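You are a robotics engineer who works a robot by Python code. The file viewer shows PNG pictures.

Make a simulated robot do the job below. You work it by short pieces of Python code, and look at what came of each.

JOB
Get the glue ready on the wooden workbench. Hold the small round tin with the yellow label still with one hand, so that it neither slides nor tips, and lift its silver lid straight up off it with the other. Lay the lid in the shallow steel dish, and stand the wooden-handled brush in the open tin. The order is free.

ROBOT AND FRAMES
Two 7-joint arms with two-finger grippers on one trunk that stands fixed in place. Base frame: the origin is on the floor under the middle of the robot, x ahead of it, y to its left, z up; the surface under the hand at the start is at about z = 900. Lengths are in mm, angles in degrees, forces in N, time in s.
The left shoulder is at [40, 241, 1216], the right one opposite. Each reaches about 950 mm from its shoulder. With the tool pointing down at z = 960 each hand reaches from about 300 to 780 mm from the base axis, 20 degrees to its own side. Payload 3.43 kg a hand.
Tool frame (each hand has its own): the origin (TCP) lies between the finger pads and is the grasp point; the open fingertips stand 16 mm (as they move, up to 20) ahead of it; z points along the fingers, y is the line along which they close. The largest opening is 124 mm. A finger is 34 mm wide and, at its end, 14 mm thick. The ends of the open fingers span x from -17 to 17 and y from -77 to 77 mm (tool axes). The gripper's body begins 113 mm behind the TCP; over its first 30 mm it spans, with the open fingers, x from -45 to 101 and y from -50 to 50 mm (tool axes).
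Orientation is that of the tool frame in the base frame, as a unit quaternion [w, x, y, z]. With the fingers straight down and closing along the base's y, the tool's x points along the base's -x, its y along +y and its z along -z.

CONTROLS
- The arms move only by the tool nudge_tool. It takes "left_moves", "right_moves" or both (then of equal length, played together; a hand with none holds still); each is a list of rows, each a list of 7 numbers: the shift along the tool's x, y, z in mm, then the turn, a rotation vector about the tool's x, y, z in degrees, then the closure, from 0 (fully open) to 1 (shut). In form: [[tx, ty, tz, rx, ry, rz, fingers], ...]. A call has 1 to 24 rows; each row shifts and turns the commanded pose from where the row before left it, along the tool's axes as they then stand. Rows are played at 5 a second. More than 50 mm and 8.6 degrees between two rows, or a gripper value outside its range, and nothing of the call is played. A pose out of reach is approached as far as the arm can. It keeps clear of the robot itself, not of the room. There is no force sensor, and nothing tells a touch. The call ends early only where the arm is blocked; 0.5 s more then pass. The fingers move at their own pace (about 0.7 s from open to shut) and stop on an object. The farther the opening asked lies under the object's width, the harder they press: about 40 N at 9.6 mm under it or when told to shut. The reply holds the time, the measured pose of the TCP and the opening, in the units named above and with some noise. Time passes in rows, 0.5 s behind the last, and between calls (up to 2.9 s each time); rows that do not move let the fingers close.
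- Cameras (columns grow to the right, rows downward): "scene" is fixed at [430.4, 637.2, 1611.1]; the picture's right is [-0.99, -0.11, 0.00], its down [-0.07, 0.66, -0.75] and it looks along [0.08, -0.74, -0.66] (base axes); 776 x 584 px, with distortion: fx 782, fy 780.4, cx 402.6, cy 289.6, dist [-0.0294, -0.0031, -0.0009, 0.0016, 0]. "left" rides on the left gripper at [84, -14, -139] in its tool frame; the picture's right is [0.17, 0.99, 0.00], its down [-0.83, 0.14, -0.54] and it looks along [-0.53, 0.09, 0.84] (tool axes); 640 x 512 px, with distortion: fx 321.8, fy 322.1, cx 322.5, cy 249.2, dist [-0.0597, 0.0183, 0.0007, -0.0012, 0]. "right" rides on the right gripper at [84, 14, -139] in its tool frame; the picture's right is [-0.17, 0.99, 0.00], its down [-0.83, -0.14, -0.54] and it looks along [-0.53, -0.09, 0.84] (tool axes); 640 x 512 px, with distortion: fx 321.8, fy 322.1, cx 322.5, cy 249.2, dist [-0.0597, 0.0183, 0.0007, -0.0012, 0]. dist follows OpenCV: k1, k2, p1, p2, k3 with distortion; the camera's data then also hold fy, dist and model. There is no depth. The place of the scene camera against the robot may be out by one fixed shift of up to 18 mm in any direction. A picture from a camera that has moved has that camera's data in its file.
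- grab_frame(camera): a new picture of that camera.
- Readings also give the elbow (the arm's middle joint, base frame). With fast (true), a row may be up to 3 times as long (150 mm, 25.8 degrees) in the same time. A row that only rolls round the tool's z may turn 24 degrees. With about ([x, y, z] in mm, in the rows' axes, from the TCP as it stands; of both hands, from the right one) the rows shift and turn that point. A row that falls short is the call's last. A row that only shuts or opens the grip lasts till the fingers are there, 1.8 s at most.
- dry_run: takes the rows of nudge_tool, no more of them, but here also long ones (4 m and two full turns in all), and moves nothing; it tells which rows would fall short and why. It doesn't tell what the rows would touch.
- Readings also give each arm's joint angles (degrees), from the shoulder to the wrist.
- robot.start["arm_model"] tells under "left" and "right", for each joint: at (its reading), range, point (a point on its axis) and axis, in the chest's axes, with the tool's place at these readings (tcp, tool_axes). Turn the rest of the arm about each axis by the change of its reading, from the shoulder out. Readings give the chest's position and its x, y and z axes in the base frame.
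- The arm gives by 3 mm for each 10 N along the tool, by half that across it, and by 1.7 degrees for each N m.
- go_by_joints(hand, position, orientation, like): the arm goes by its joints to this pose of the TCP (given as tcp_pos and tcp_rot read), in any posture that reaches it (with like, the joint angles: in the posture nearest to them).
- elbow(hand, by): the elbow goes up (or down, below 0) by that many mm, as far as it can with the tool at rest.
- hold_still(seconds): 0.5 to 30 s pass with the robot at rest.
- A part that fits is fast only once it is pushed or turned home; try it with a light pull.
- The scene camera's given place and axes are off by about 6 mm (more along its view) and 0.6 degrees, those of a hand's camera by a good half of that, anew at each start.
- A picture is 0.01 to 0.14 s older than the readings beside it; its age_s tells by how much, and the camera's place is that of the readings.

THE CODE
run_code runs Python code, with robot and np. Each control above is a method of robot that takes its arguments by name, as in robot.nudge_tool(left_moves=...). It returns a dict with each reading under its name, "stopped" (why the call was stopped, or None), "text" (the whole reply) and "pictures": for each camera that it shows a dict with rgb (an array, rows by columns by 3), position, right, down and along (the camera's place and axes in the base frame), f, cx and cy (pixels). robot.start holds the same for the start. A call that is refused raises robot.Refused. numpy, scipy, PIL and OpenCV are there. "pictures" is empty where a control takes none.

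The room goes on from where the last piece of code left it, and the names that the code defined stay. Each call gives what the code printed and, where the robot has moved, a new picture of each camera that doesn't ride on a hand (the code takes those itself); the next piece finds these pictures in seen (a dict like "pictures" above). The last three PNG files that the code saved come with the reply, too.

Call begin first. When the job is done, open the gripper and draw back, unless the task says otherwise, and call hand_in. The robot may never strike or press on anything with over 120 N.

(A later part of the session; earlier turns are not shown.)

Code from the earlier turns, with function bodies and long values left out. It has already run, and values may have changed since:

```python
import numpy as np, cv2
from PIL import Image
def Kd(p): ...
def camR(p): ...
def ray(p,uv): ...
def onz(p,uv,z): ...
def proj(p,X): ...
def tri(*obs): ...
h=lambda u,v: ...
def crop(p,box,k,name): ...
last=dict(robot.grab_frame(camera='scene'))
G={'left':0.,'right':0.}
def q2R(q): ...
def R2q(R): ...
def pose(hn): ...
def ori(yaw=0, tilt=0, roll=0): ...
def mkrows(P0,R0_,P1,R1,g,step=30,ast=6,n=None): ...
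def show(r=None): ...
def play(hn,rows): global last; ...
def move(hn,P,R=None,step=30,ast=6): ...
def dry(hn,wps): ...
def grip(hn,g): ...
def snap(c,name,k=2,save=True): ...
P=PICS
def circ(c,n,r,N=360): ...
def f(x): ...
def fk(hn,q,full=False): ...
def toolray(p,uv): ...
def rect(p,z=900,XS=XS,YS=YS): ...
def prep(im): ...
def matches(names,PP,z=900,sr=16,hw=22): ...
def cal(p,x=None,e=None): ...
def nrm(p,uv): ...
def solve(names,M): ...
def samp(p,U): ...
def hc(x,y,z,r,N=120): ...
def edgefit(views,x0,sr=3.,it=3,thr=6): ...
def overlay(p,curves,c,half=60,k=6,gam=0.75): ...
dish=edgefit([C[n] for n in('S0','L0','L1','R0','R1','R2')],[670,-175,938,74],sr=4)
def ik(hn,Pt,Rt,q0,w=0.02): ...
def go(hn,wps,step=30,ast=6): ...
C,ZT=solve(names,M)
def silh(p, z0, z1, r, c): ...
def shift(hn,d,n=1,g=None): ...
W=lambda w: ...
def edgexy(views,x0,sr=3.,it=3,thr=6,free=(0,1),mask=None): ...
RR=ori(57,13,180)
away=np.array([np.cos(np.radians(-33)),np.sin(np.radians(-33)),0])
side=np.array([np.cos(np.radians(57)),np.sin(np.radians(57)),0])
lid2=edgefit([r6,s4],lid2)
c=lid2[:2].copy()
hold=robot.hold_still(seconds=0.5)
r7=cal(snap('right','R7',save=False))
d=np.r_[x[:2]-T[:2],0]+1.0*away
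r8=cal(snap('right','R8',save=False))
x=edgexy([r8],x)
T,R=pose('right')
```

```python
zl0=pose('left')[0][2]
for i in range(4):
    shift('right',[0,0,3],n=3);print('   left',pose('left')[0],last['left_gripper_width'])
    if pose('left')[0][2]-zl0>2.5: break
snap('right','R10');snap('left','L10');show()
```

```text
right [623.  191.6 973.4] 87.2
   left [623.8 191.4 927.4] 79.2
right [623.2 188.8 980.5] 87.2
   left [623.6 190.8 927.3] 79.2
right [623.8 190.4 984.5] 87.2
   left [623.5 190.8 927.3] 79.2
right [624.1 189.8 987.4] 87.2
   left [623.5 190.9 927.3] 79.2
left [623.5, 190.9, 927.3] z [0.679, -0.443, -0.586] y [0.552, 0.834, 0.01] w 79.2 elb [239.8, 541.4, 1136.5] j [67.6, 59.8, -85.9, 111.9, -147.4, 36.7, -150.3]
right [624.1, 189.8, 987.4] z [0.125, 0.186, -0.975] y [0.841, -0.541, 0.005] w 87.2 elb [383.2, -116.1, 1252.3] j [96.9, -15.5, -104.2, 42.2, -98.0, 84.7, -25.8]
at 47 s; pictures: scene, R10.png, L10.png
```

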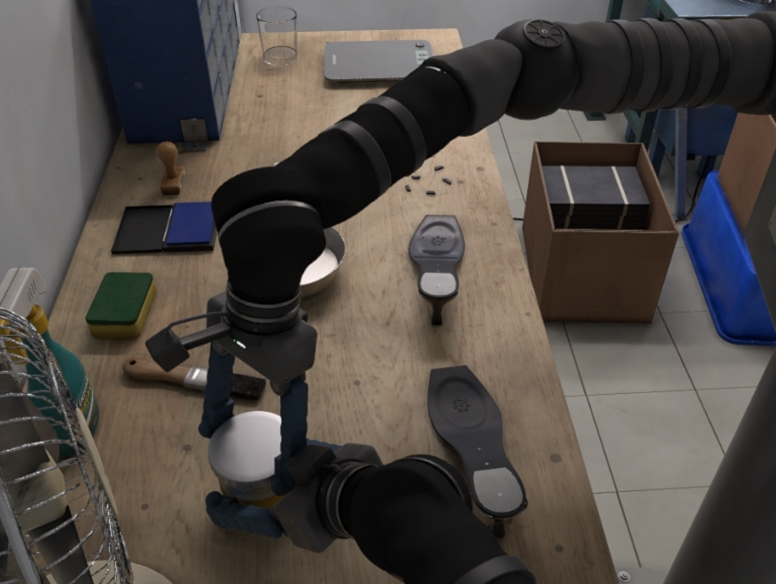

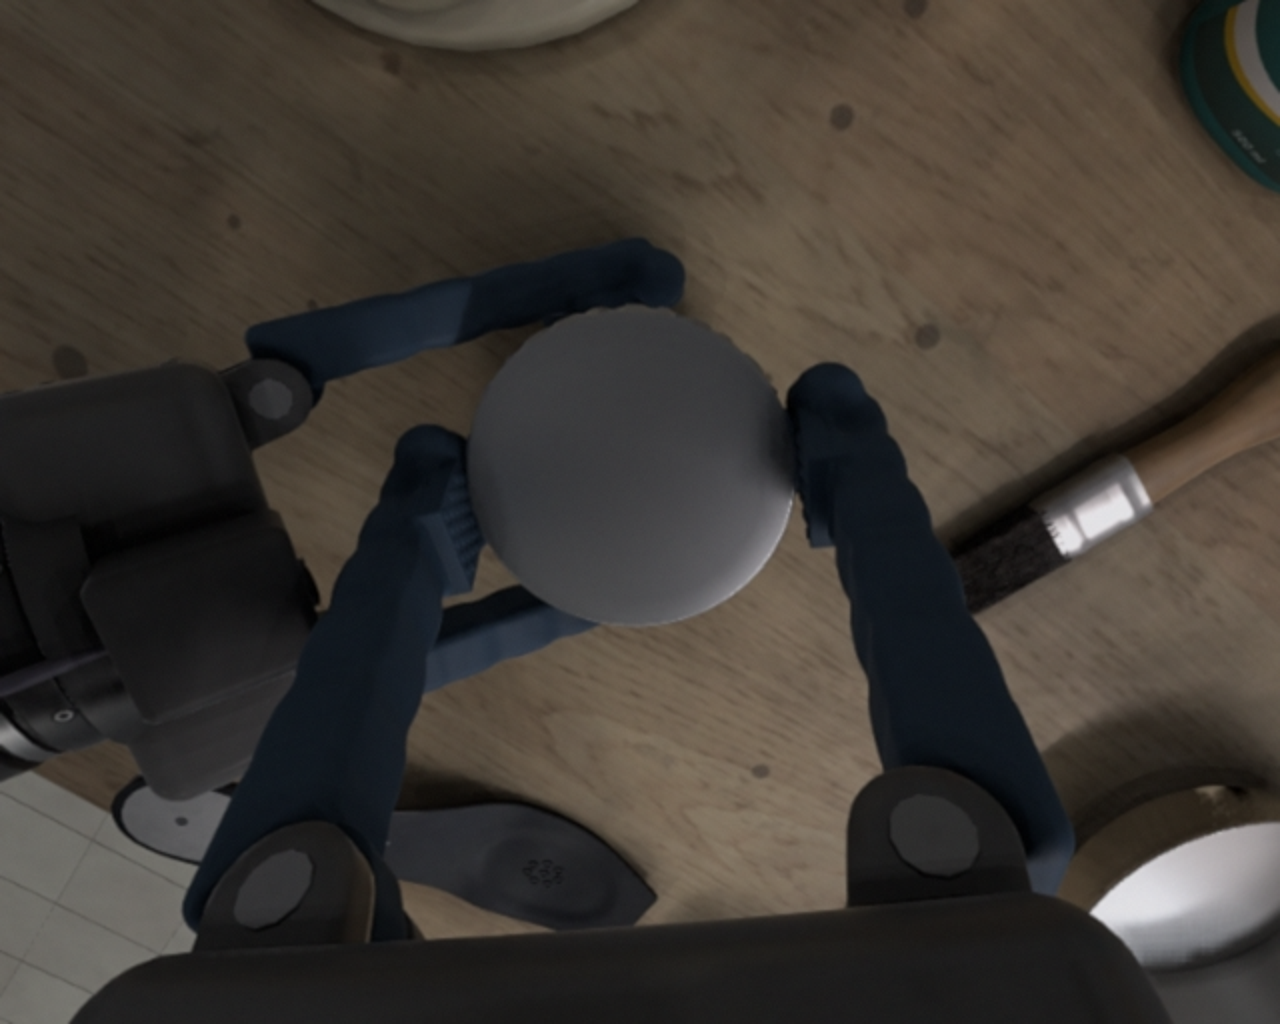

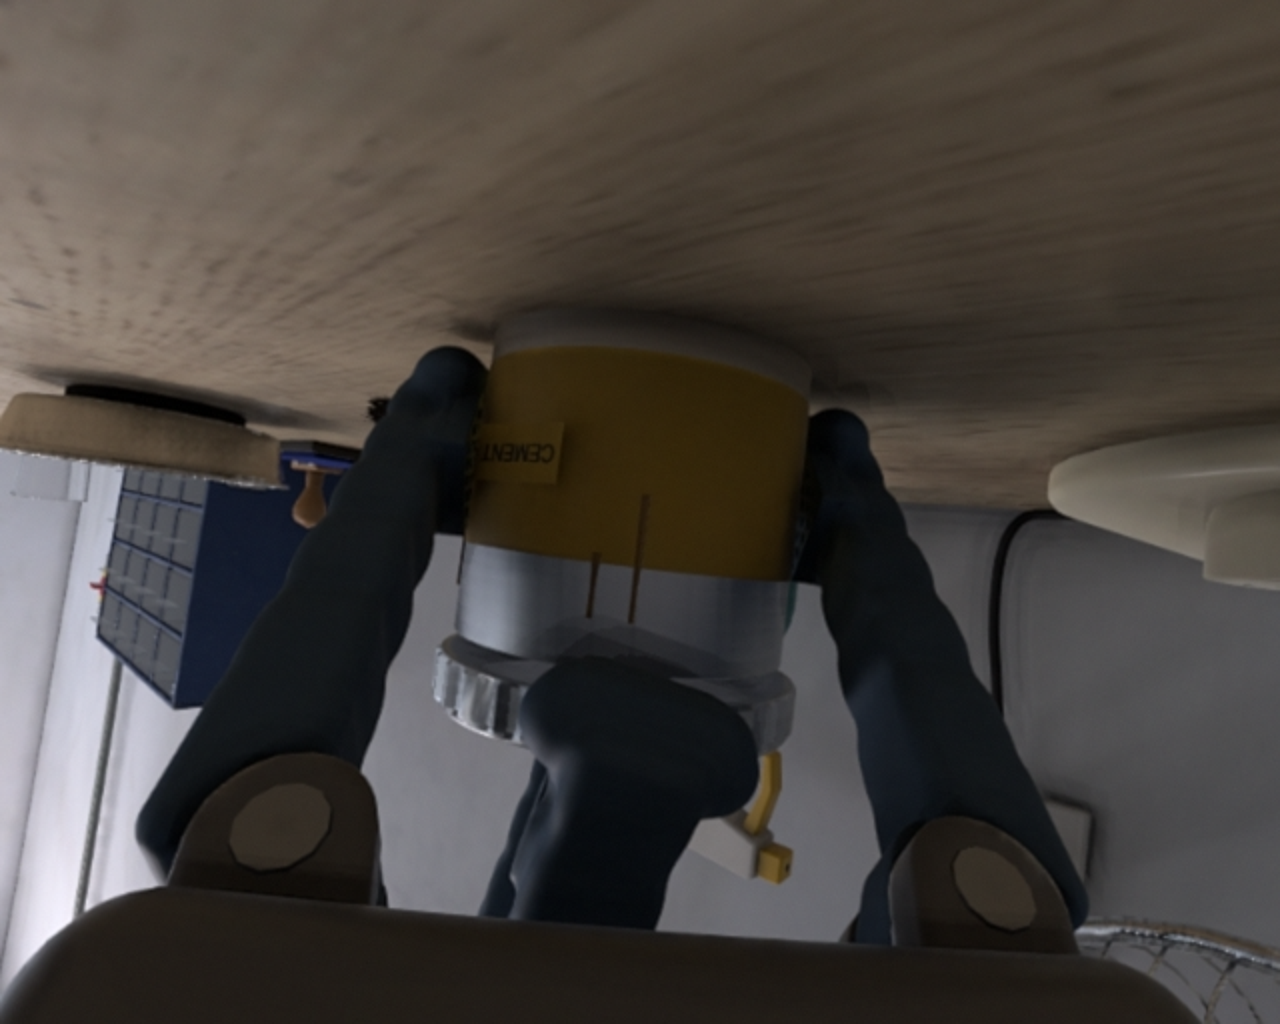

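```python
shift('right',[0,0,20],n=5)
snap('left','L11')
shift('right',10*away-4*side+[0,0,14],n=4)
shift('right',5*away-15*side+[0,0,40],n=5)
snap('right','R11');show()
```

```text
right [ 623.4  189.5 1005.9] 87.2
right [ 629.   181.1 1021.2] 87.2
right [ 626.3  166.8 1060.7] 87.2
left [623.5, 190.9, 927.3] z [0.679, -0.443, -0.586] y [0.552, 0.834, 0.01] w 79.2 elb [239.8, 541.4, 1136.5] j [67.6, 59.9, -85.9, 111.9, -147.5, 36.7, -150.3]
right [626.3, 166.8, 1060.7] z [0.125, 0.186, -0.975] y [0.841, -0.541, 0.005] w 87.2 elb [387.0, -136.1, 1296.2] j [104.1, -11.7, -102.6, 45.6, -96.0, 90.6, -28.6]
at 51 s; pictures: scene, L11.png, R11.png
```

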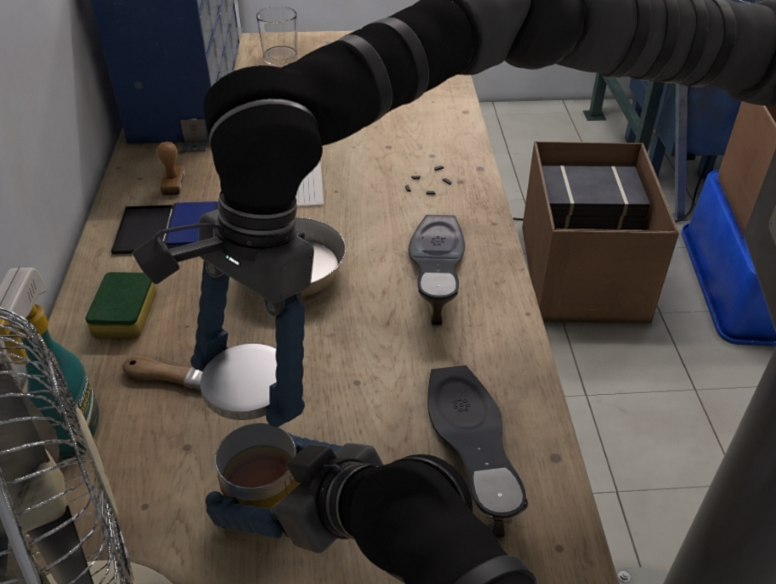

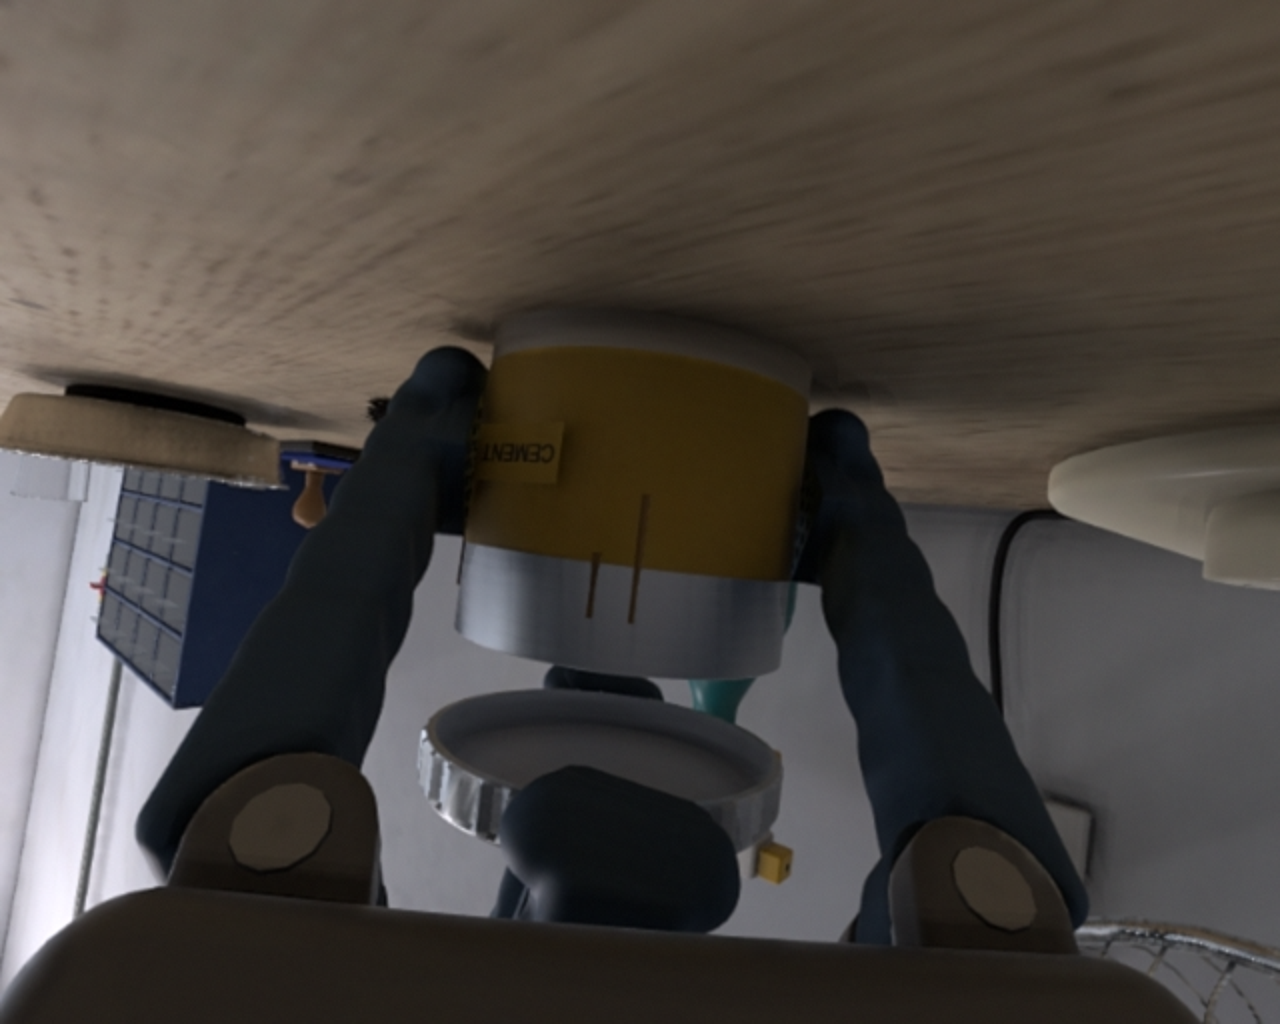

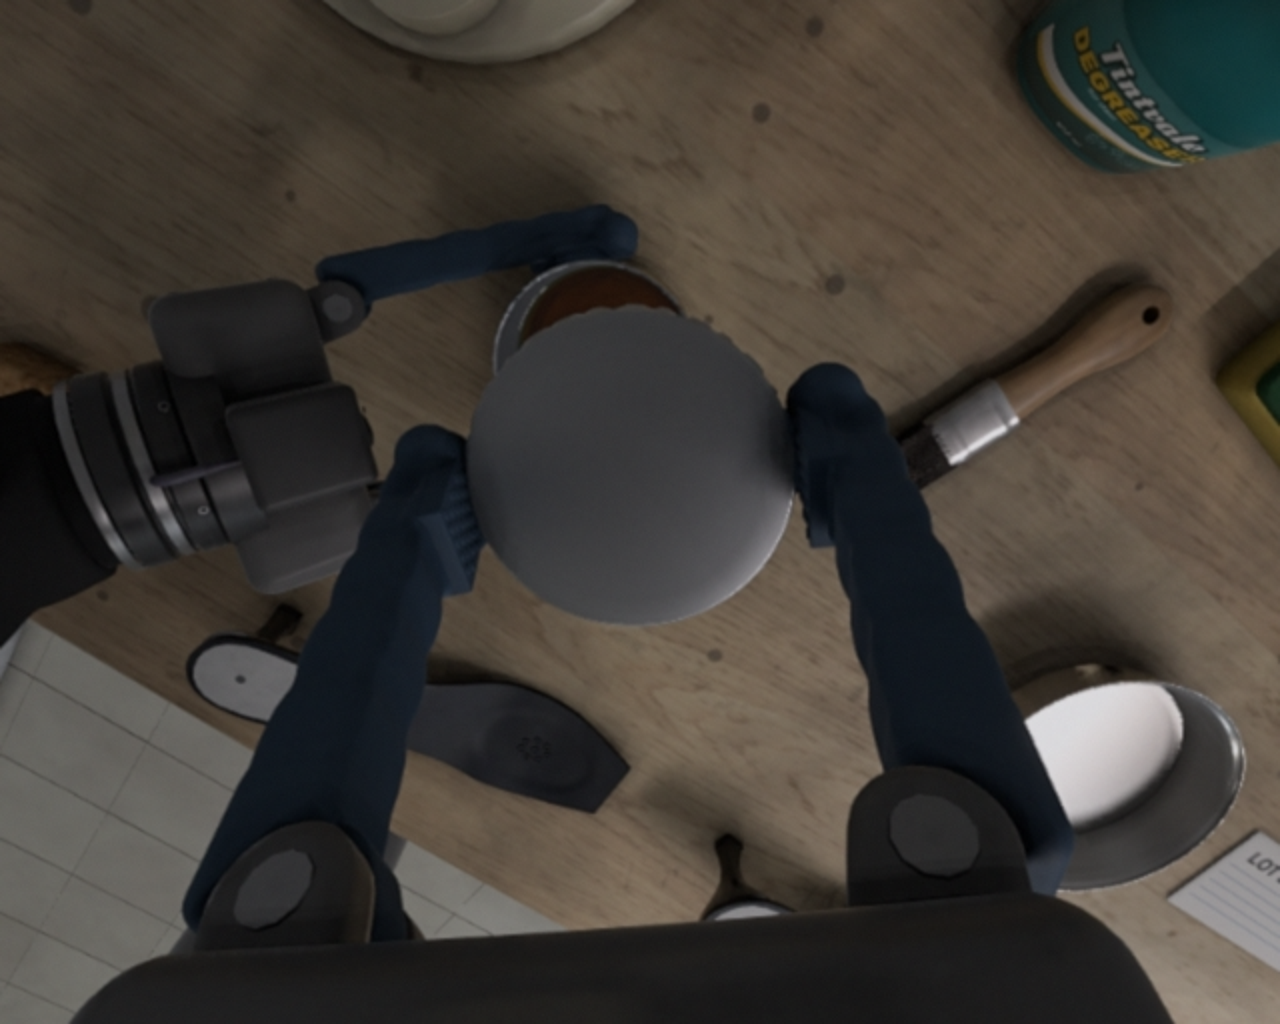

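```python
go('right',[([610,85,1060],RR)],step=15)
snap('right','R12')
go('right',[([dish[0],dish[1],1020],RR)],step=20)
snap('right','R13');snap('left','L12',save=False);snap('scene','S6')
```

```text
right at [ 609.    84.1 1059.4] err [-1.  -0.9 -0.6] ang err 0.6 w 87.2 j [106.0, 4.7, -102.1, 68.4, -97.2, 86.6, -21.0]
right at [ 670.5 -165.  1021.2] err [-0.9  0.1  1.2] ang err 0.6 w 87.2 j [103.8, 29.7, -107.1, 71.6, -96.5, 86.1, -43.3]
at 56 s; pictures: scene, R12.png, R13.png, S6.png
```

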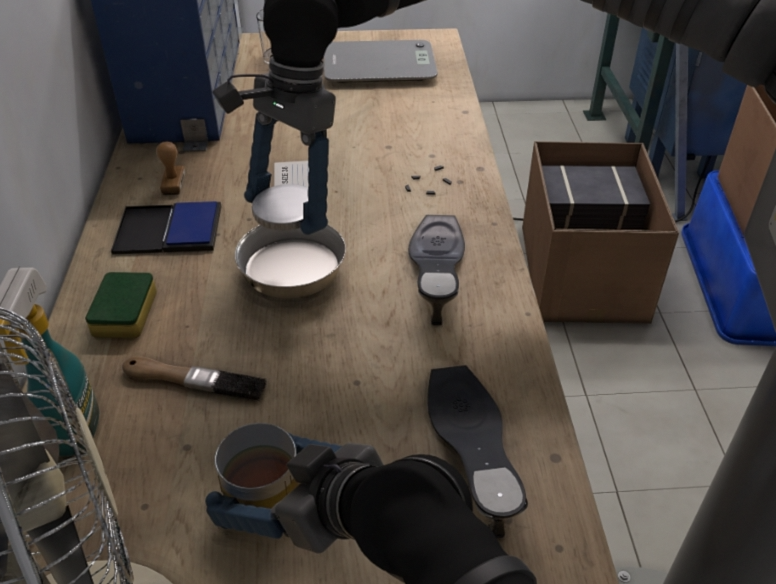

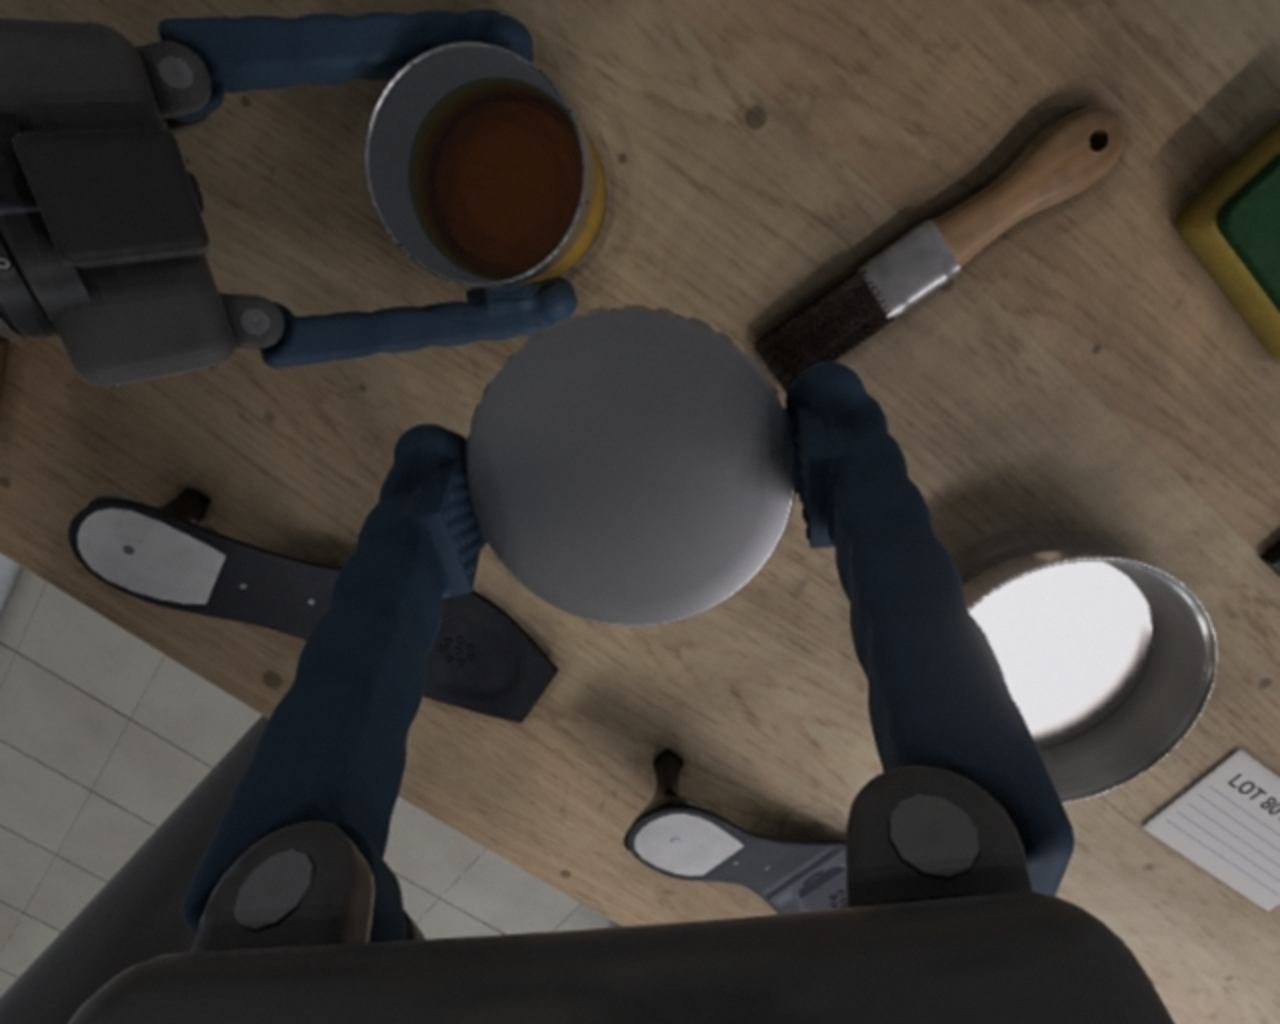

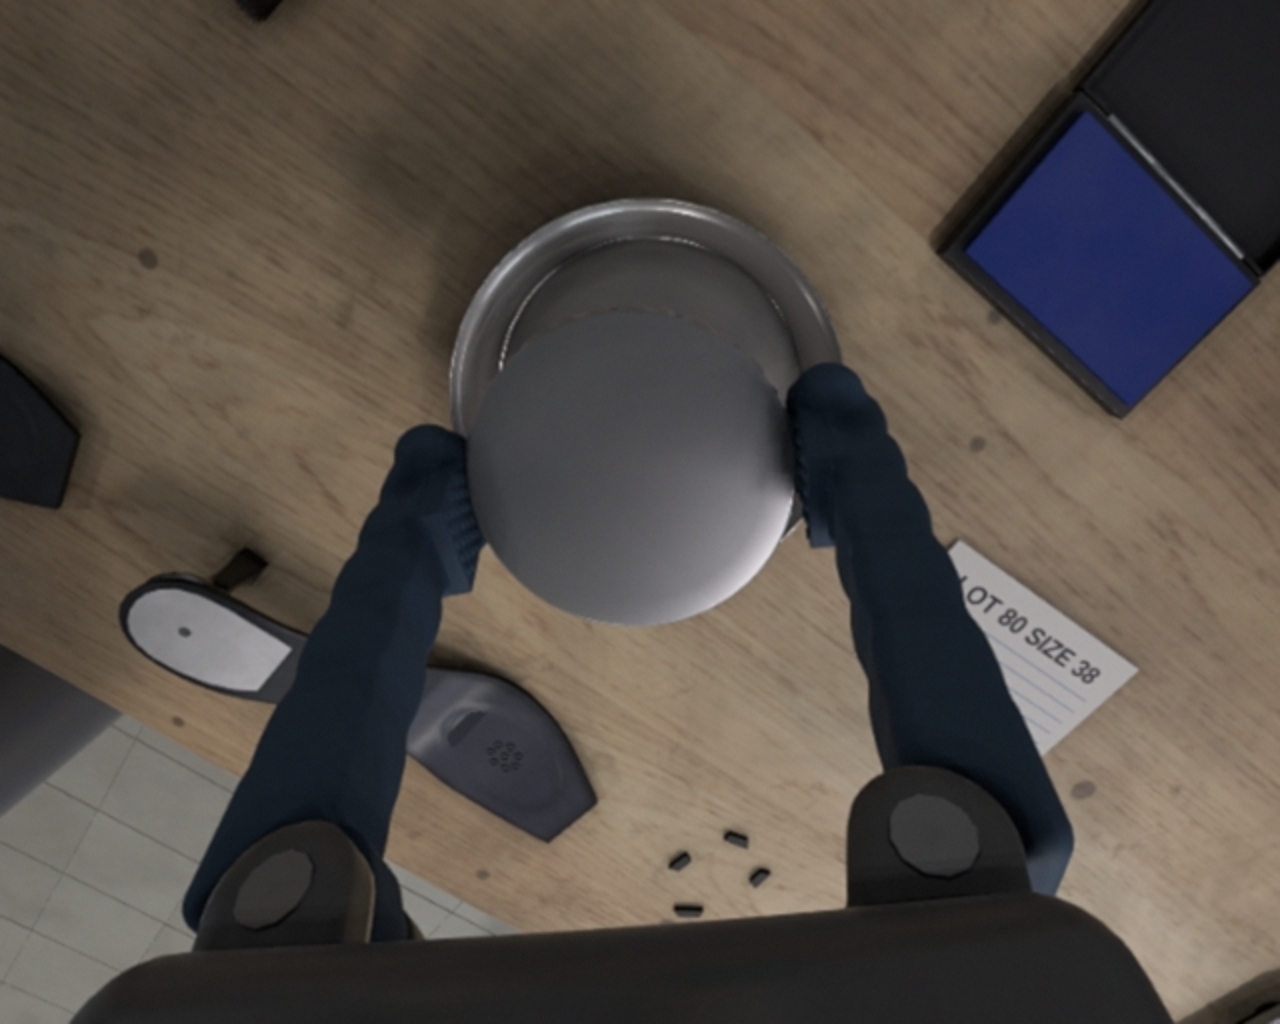

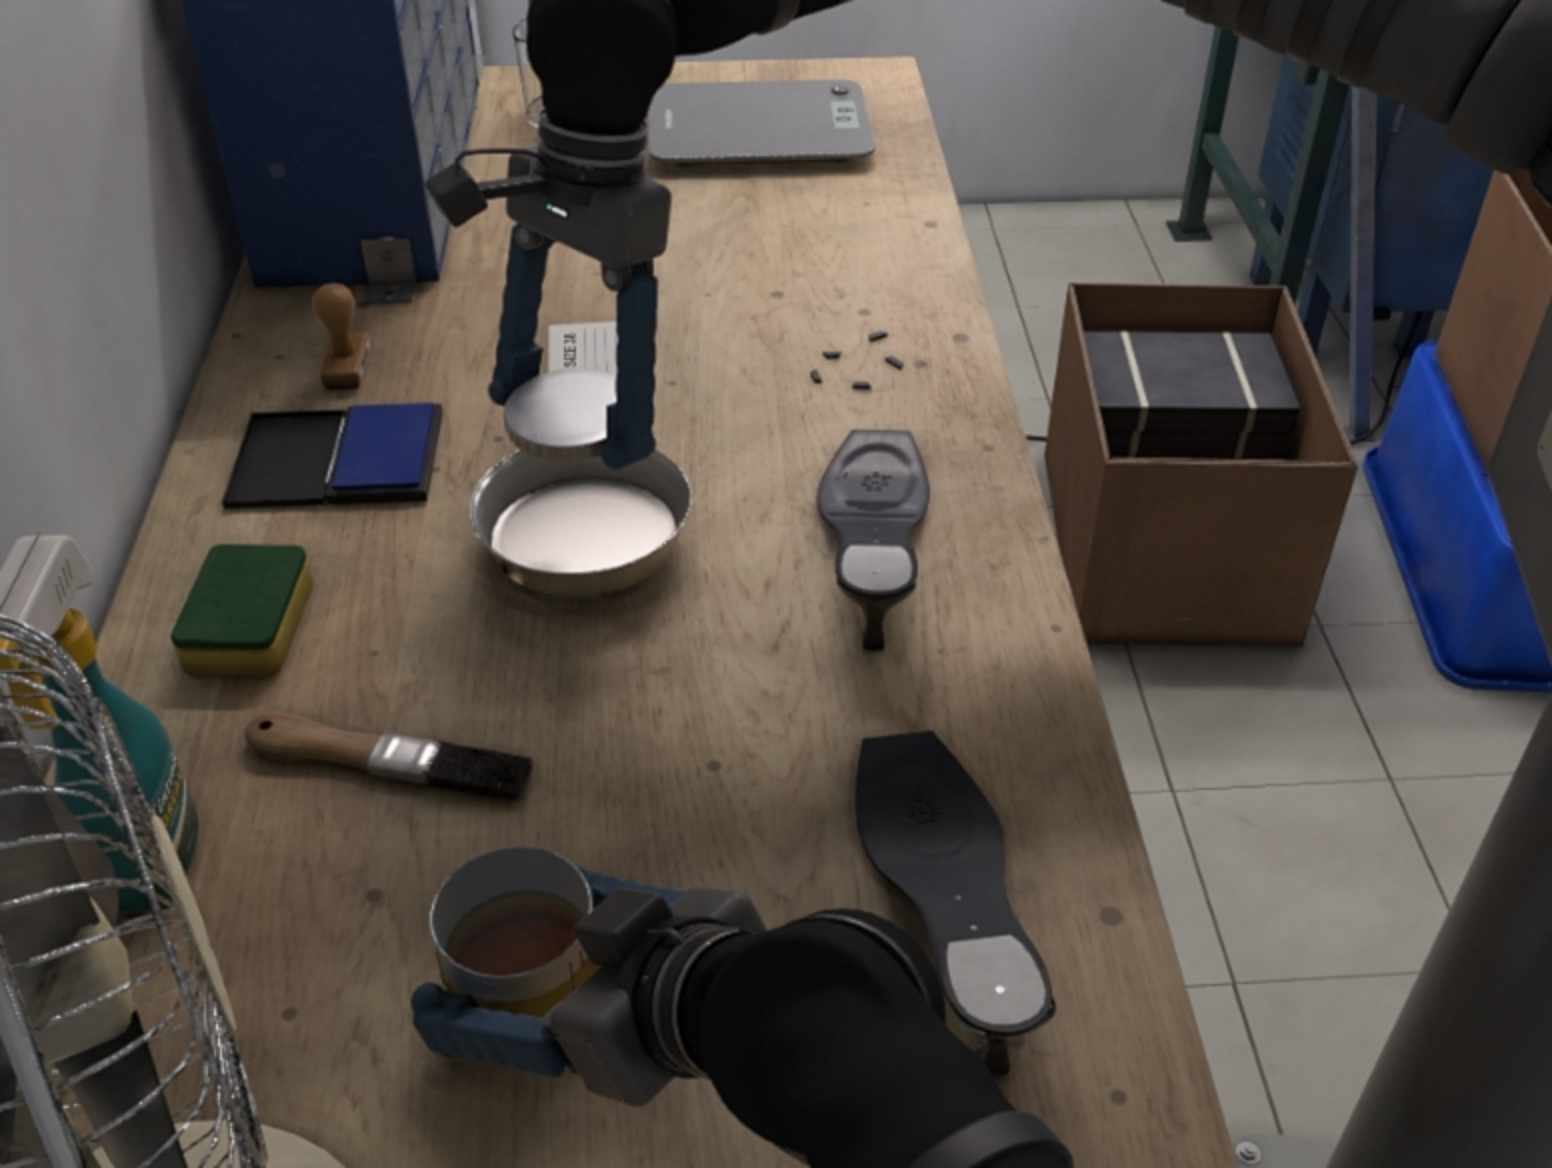

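```python
r13=cal(P['R13'])
dish=edgefit([C[n] for n in('S0','L0','L1','R0','R1','R2','R5')]+[r13],dish,sr=2.5)
d13=edgexy([r13],dish,sr=2.5)
df=edgefit([C[n] for n in('R1','R2','R3','R4','R5')]+[r13],[671.4,-165,909,65],sr=2.5,thr=4)
l=cal(P['L12'])
Image.fromarray(np.hstack([overlay(r13,[hc(*dish,60),hc(*df,60)],[671,-165,920],110,4,.6),overlay(l,[hc(*dish,90),hc(*df,90),hc(df[0],df[1],ZT+.5,52,90)],[671,-165,920],88,5,.6)])).save('a.png')
go('right',[([d13[0],d13[1],965],RR)],step=12)
go('right',[([d13[0],d13[1],938],RR)],step=5)
r=cal(snap('right','R14'));x=edgexy([r],dish,sr=3);print(x[:2]-pose('right')[0][:2])
```

```text
[ 671.6 -165.4  940.5   74.8] n 809 med 0.26
[ 671.6 -166.   940.5   74.8] n 65 med 0.32
[ 671.5 -165.   909.6   63.4] n 481 med 0.47
right at [ 672.9 -167.3  964.7] err [ 1.3 -1.3 -0.3] ang err 0.3 w 87.2 j [98.3, 30.1, -107.0, 71.6, -97.6, 80.1, -41.3]
right at [ 672.4 -164.6  939.2] err [0.8 1.4 1.2] ang err 0.3 w 87.2 j [95.8, 29.9, -107.1, 71.5, -98.3, 77.7, -40.6]
[ 671.2 -166.6  940.5   74.8] n 94 med 0.46
[-1.2 -2. ]
at 59 s; pictures: scene, a.png, R14.png
```

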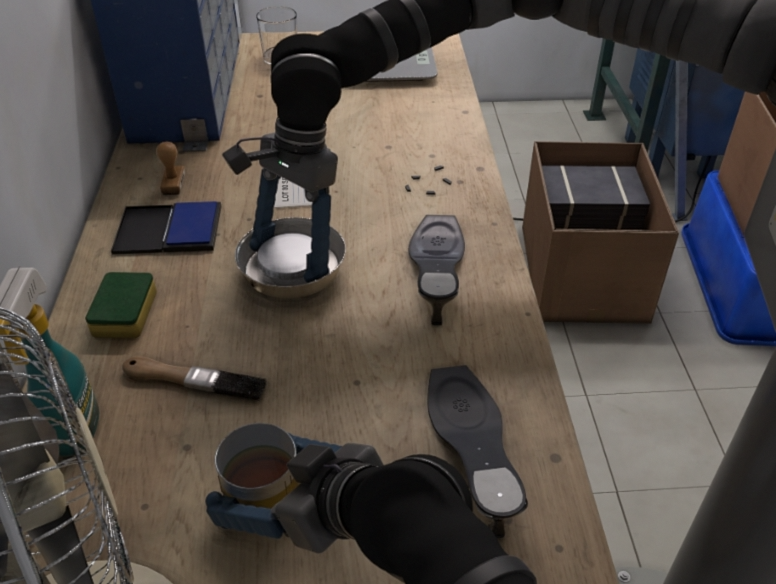

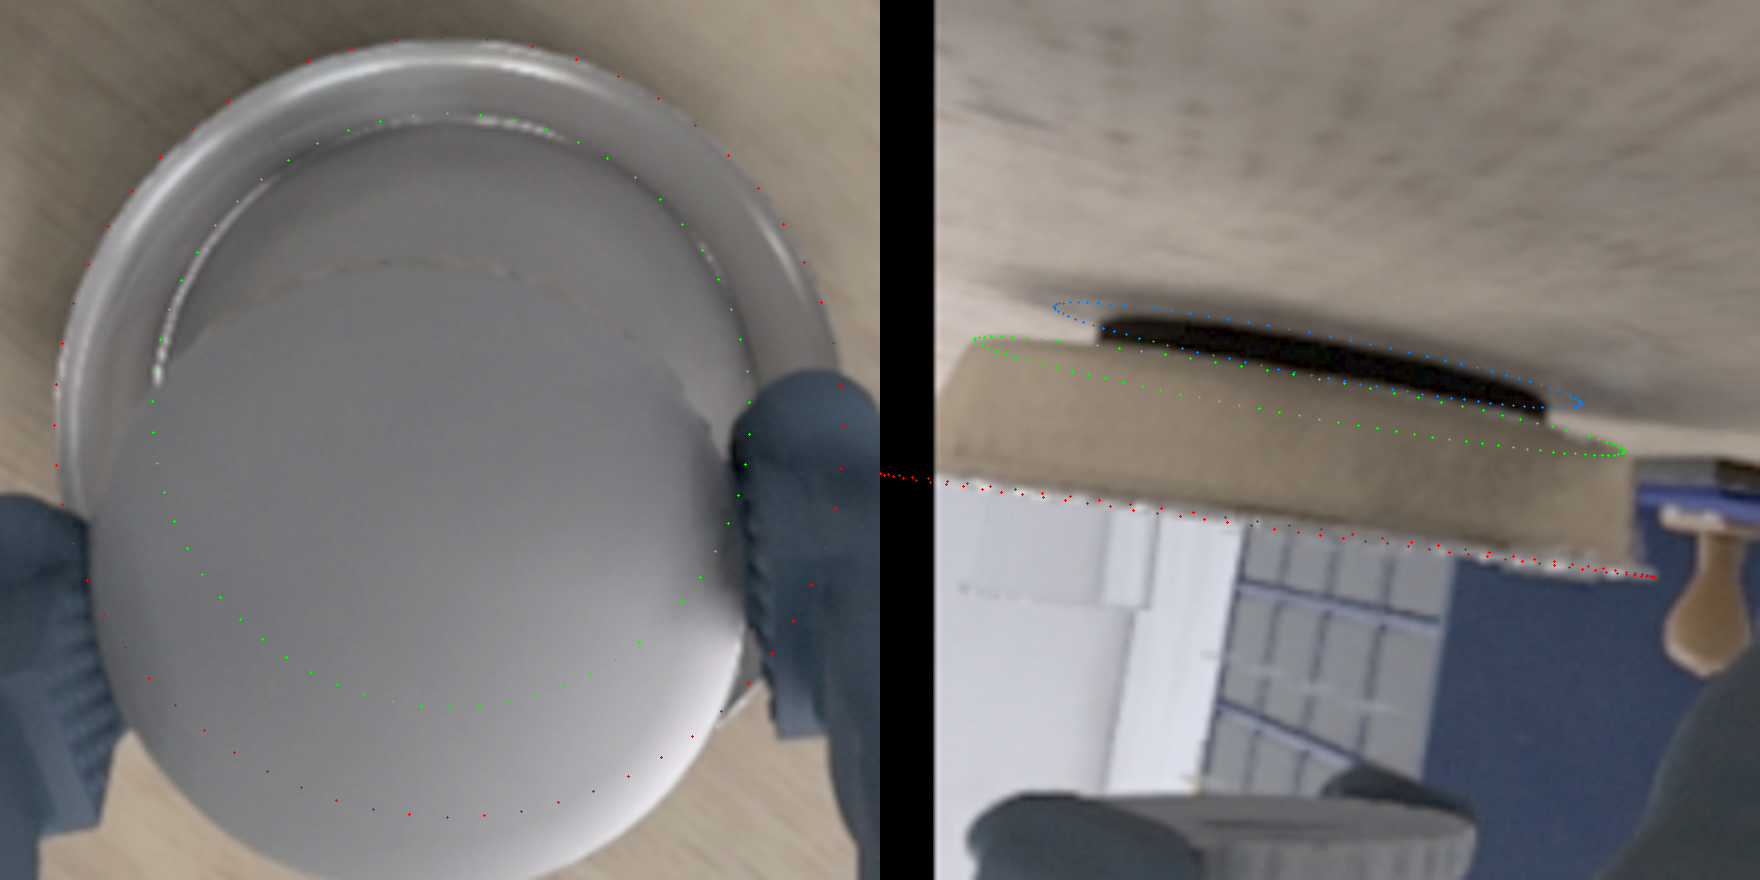

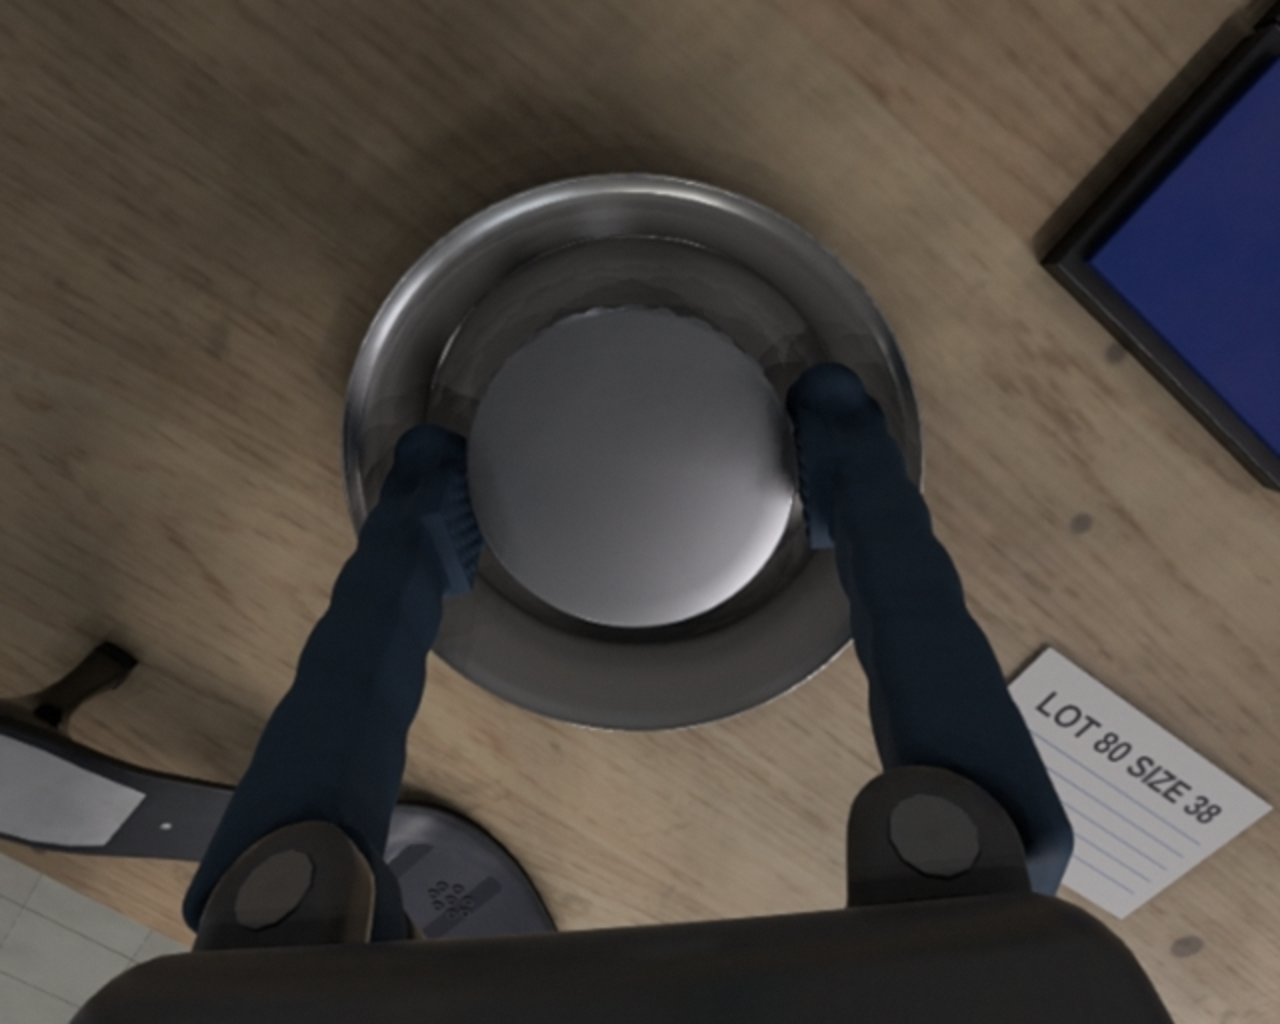

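```python
RD=ori(57,6,180)
go('right',[([671.6,-165.8,937],RD)],step=3,ast=2)
z=pose('right')[0][2]
for i in range(5):
    if pose('right')[0][2]<930.6: break
    z0=pose('right')[0][2];shift('right',[0,0,-1.6],n=1)
snap('right','R15');snap('left','L13',save=False);crop(P['L13'],(0,150,220,330),5,'a.png')
```

```text
right at [ 670.1 -165.5  937.7] err [-1.5  0.3  0.7] ang err 0.4 w 87.2 j [97.5, 24.5, -110.8, 66.2, -99.1, 84.5, -43.1]
right [ 669.8 -166.5  935.2] 87.2
right [ 672.1 -166.   934.7] 87.2
right [ 672.  -166.1  934.6] 87.2
right [ 672.1 -166.1  934.4] 87.2
right [ 672.  -166.1  934.4] 87.2
at 62 s; pictures: scene, R15.png, a.png
```

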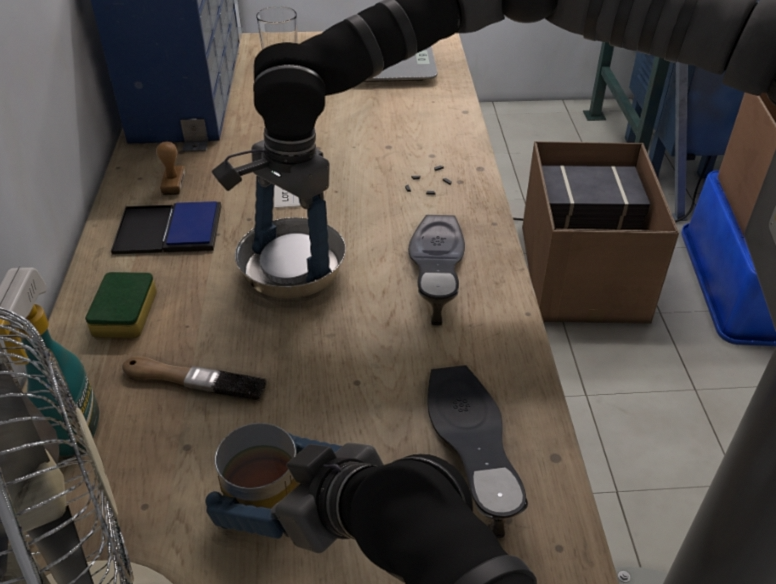

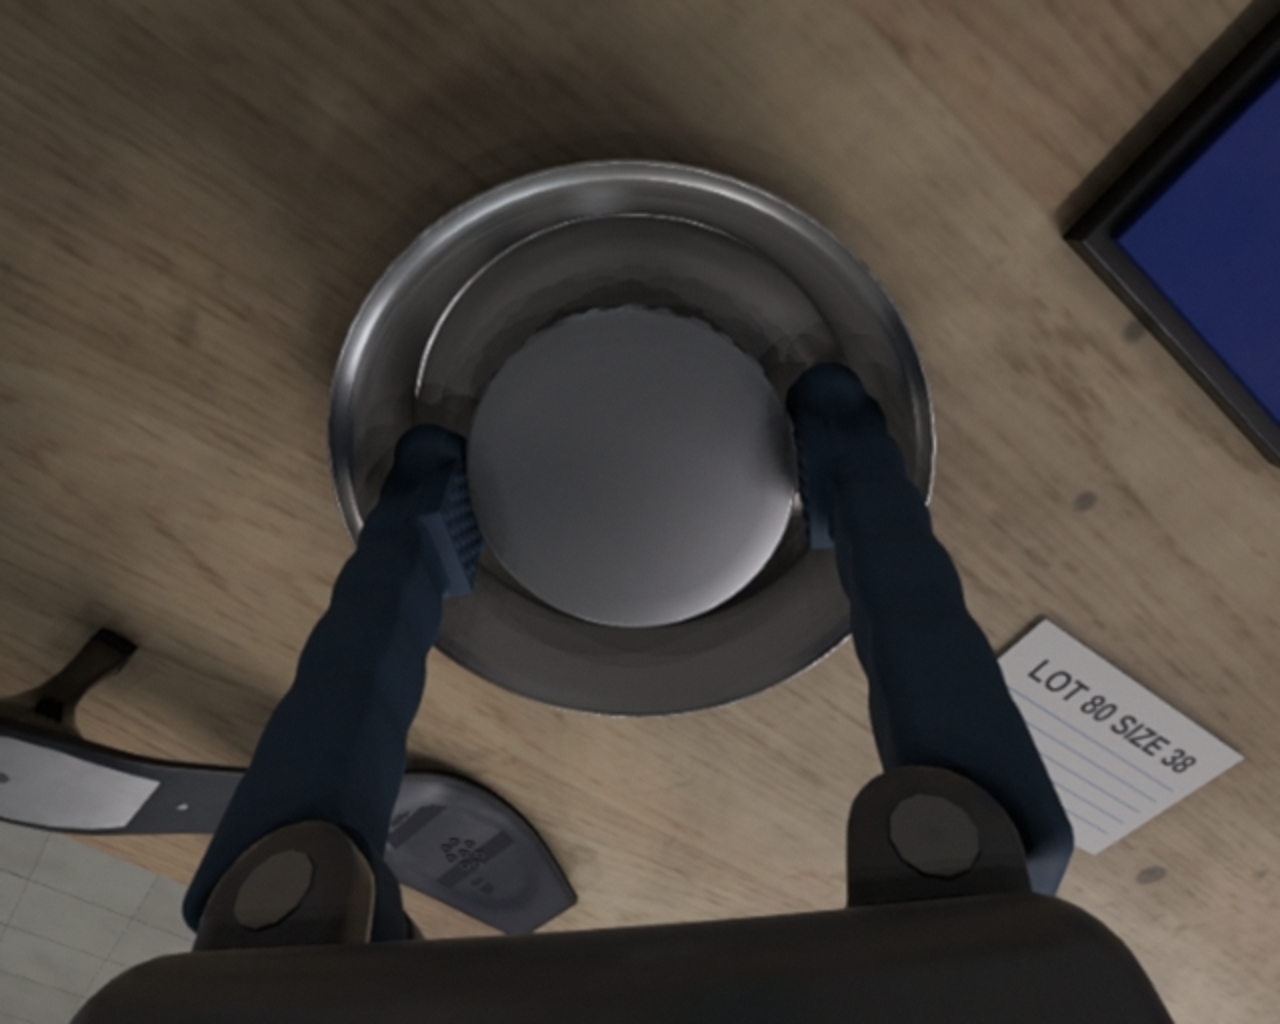

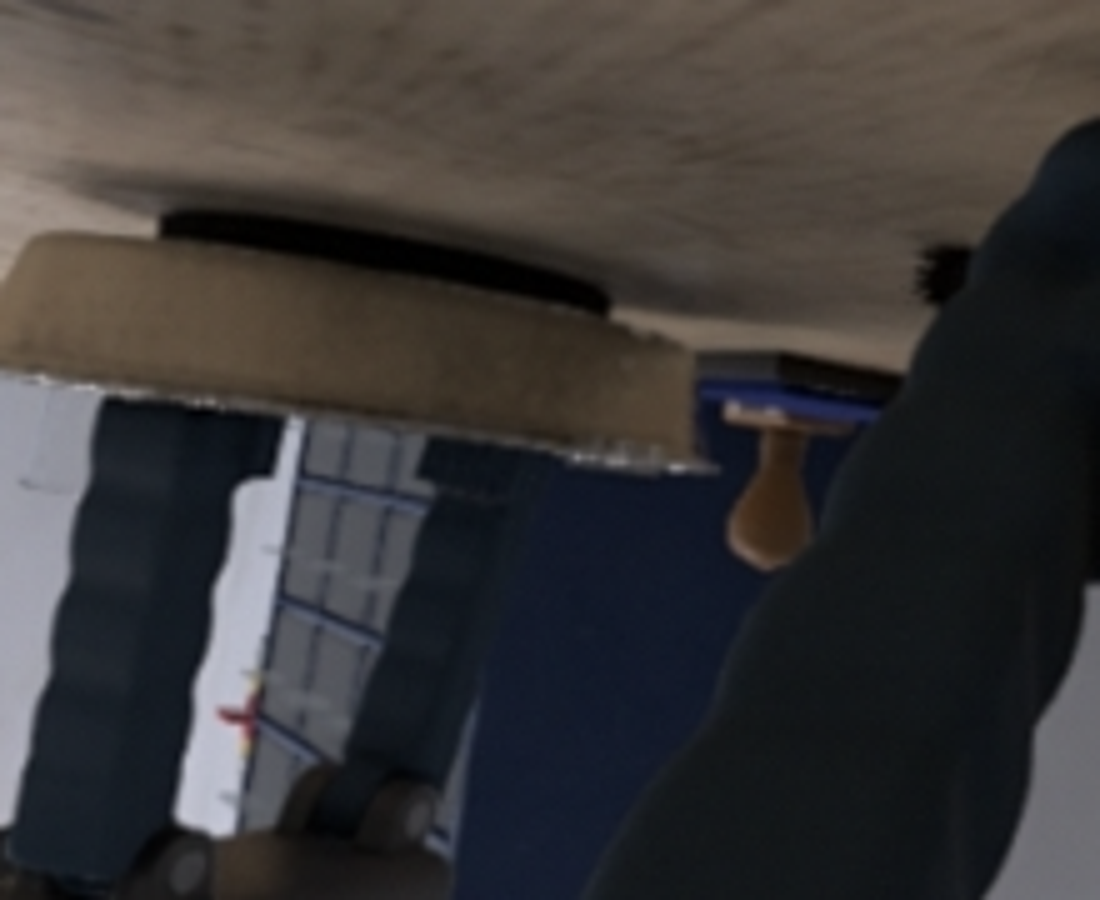

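```python
shift('right',[0,0,5.2],n=3)
grip('right',W(86));grip('right',W(92))
last.update(robot.hold_still(seconds=0.5))
snap('right','R16');show()
```

```text
right [ 668.2 -166.5  934.9] 87.2
right w 87.2
right w 91.6
left [623.4, 191.2, 927.3] z [0.679, -0.443, -0.586] y [0.552, 0.834, 0.01] w 79.2 elb [239.8, 541.4, 1136.5] j [67.5, 59.8, -85.9, 112.0, -147.7, 36.9, -150.2]
right [667.7, -166.6, 934.6] z [0.056, 0.085, -0.995] y [0.839, -0.543, 0.001] w 91.6 elb [381.1, -370.9, 1246.9] j [97.2, 24.9, -110.7, 66.6, -99.1, 84.2, -42.9]
at 65 s; pictures: scene, R16.png
```

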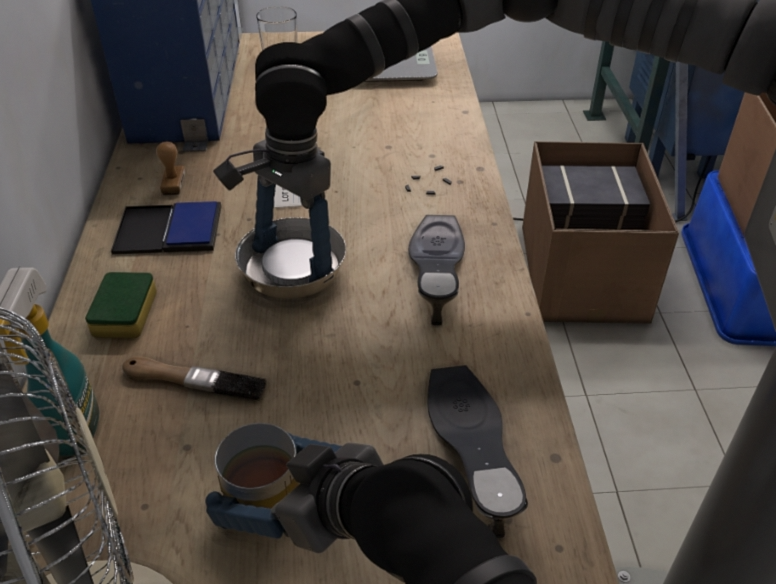

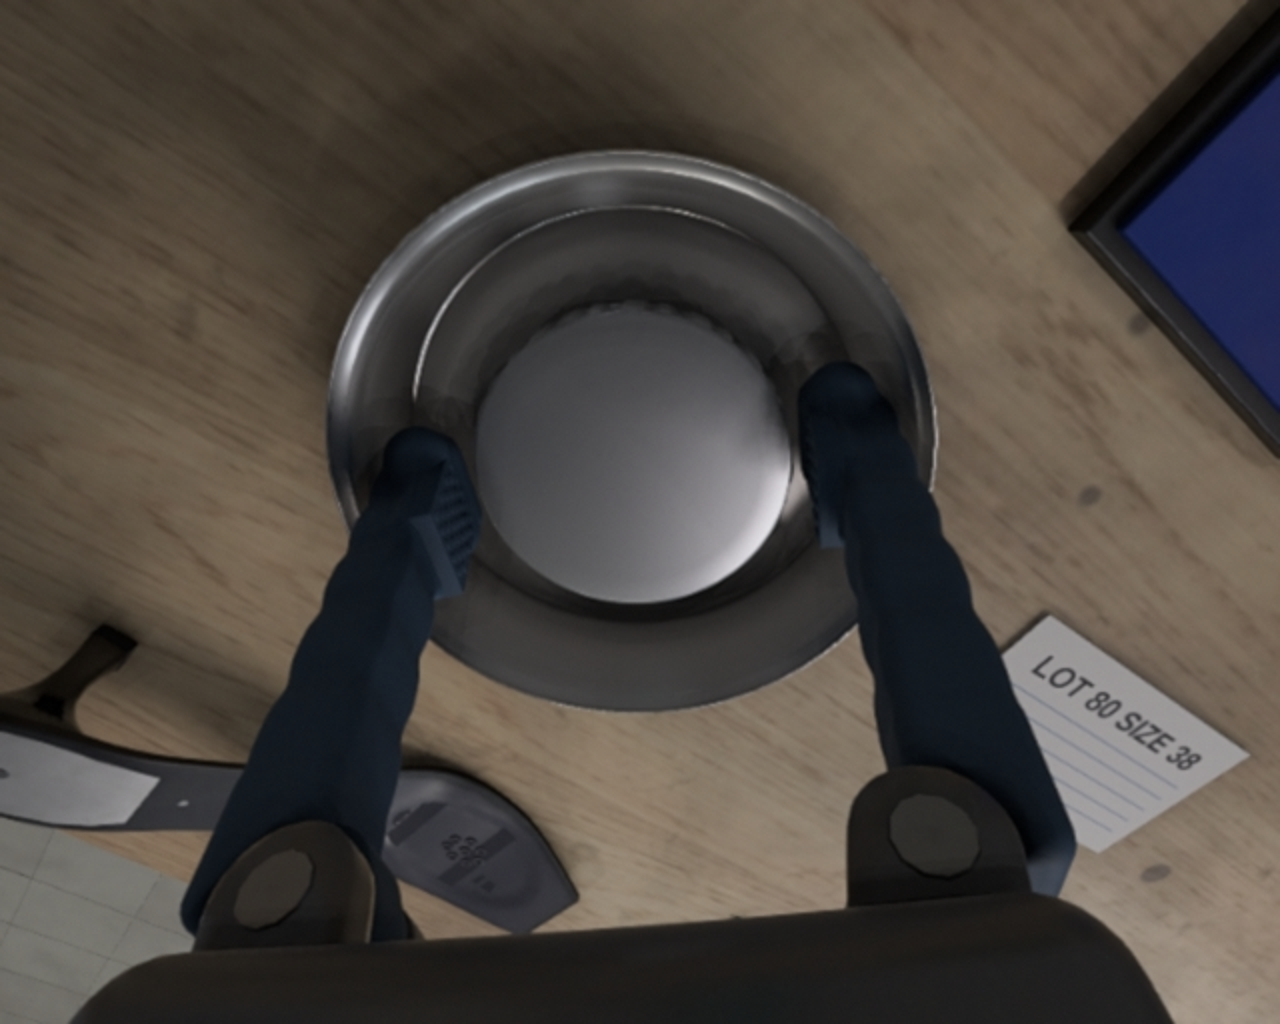

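```python
shift('right',[0.5,0,12],n=3);shift('right',[0,0,70],n=5)
r=cal(snap('right','R17'))
print('lid in dish');edgefit([r,cal(snap('scene','S7',save=False))],[669,-166,924,43],sr=4)
G['right']=W(70)
go('right',[([660,-60,1050],ori(30,25,180)),([715,35,1020],ori(10,35,180))],step=20,ast=4)
snap('right','R18');snap('scene','S8');show()
```

```text
right [ 671.6 -165.9  945.8] 91.6
right [ 671.2 -165.7 1014.8] 91.6
lid in dish
[ 668.5 -167.4  925.4   43.2] n 228 med 0.24
right at [ 713.9   34.5 1018.6] err [-1.1 -0.5 -1.4] ang err 0.1 w 69.4 j [100.4, 9.0, -105.7, 75.2, -128.0, 71.7, 45.0]
left [623.5, 191.2, 927.3] z [0.68, -0.44, -0.586] y [0.55, 0.835, 0.011] w 79.2 elb [239.8, 541.4, 1136.5] j [67.5, 59.8, -85.9, 112.0, -147.7, 36.9, -150.2]
right [713.9, 34.5, 1018.6] z [0.566, 0.099, -0.819] y [0.173, -0.985, 0.0] w 69.4 elb [403.3, -269.7, 1272.2] j [100.4, 9.0, -105.7, 75.2, -128.0, 71.7, 45.0]
at 71 s; pictures: scene, R17.png, R18.png, S8.png
```

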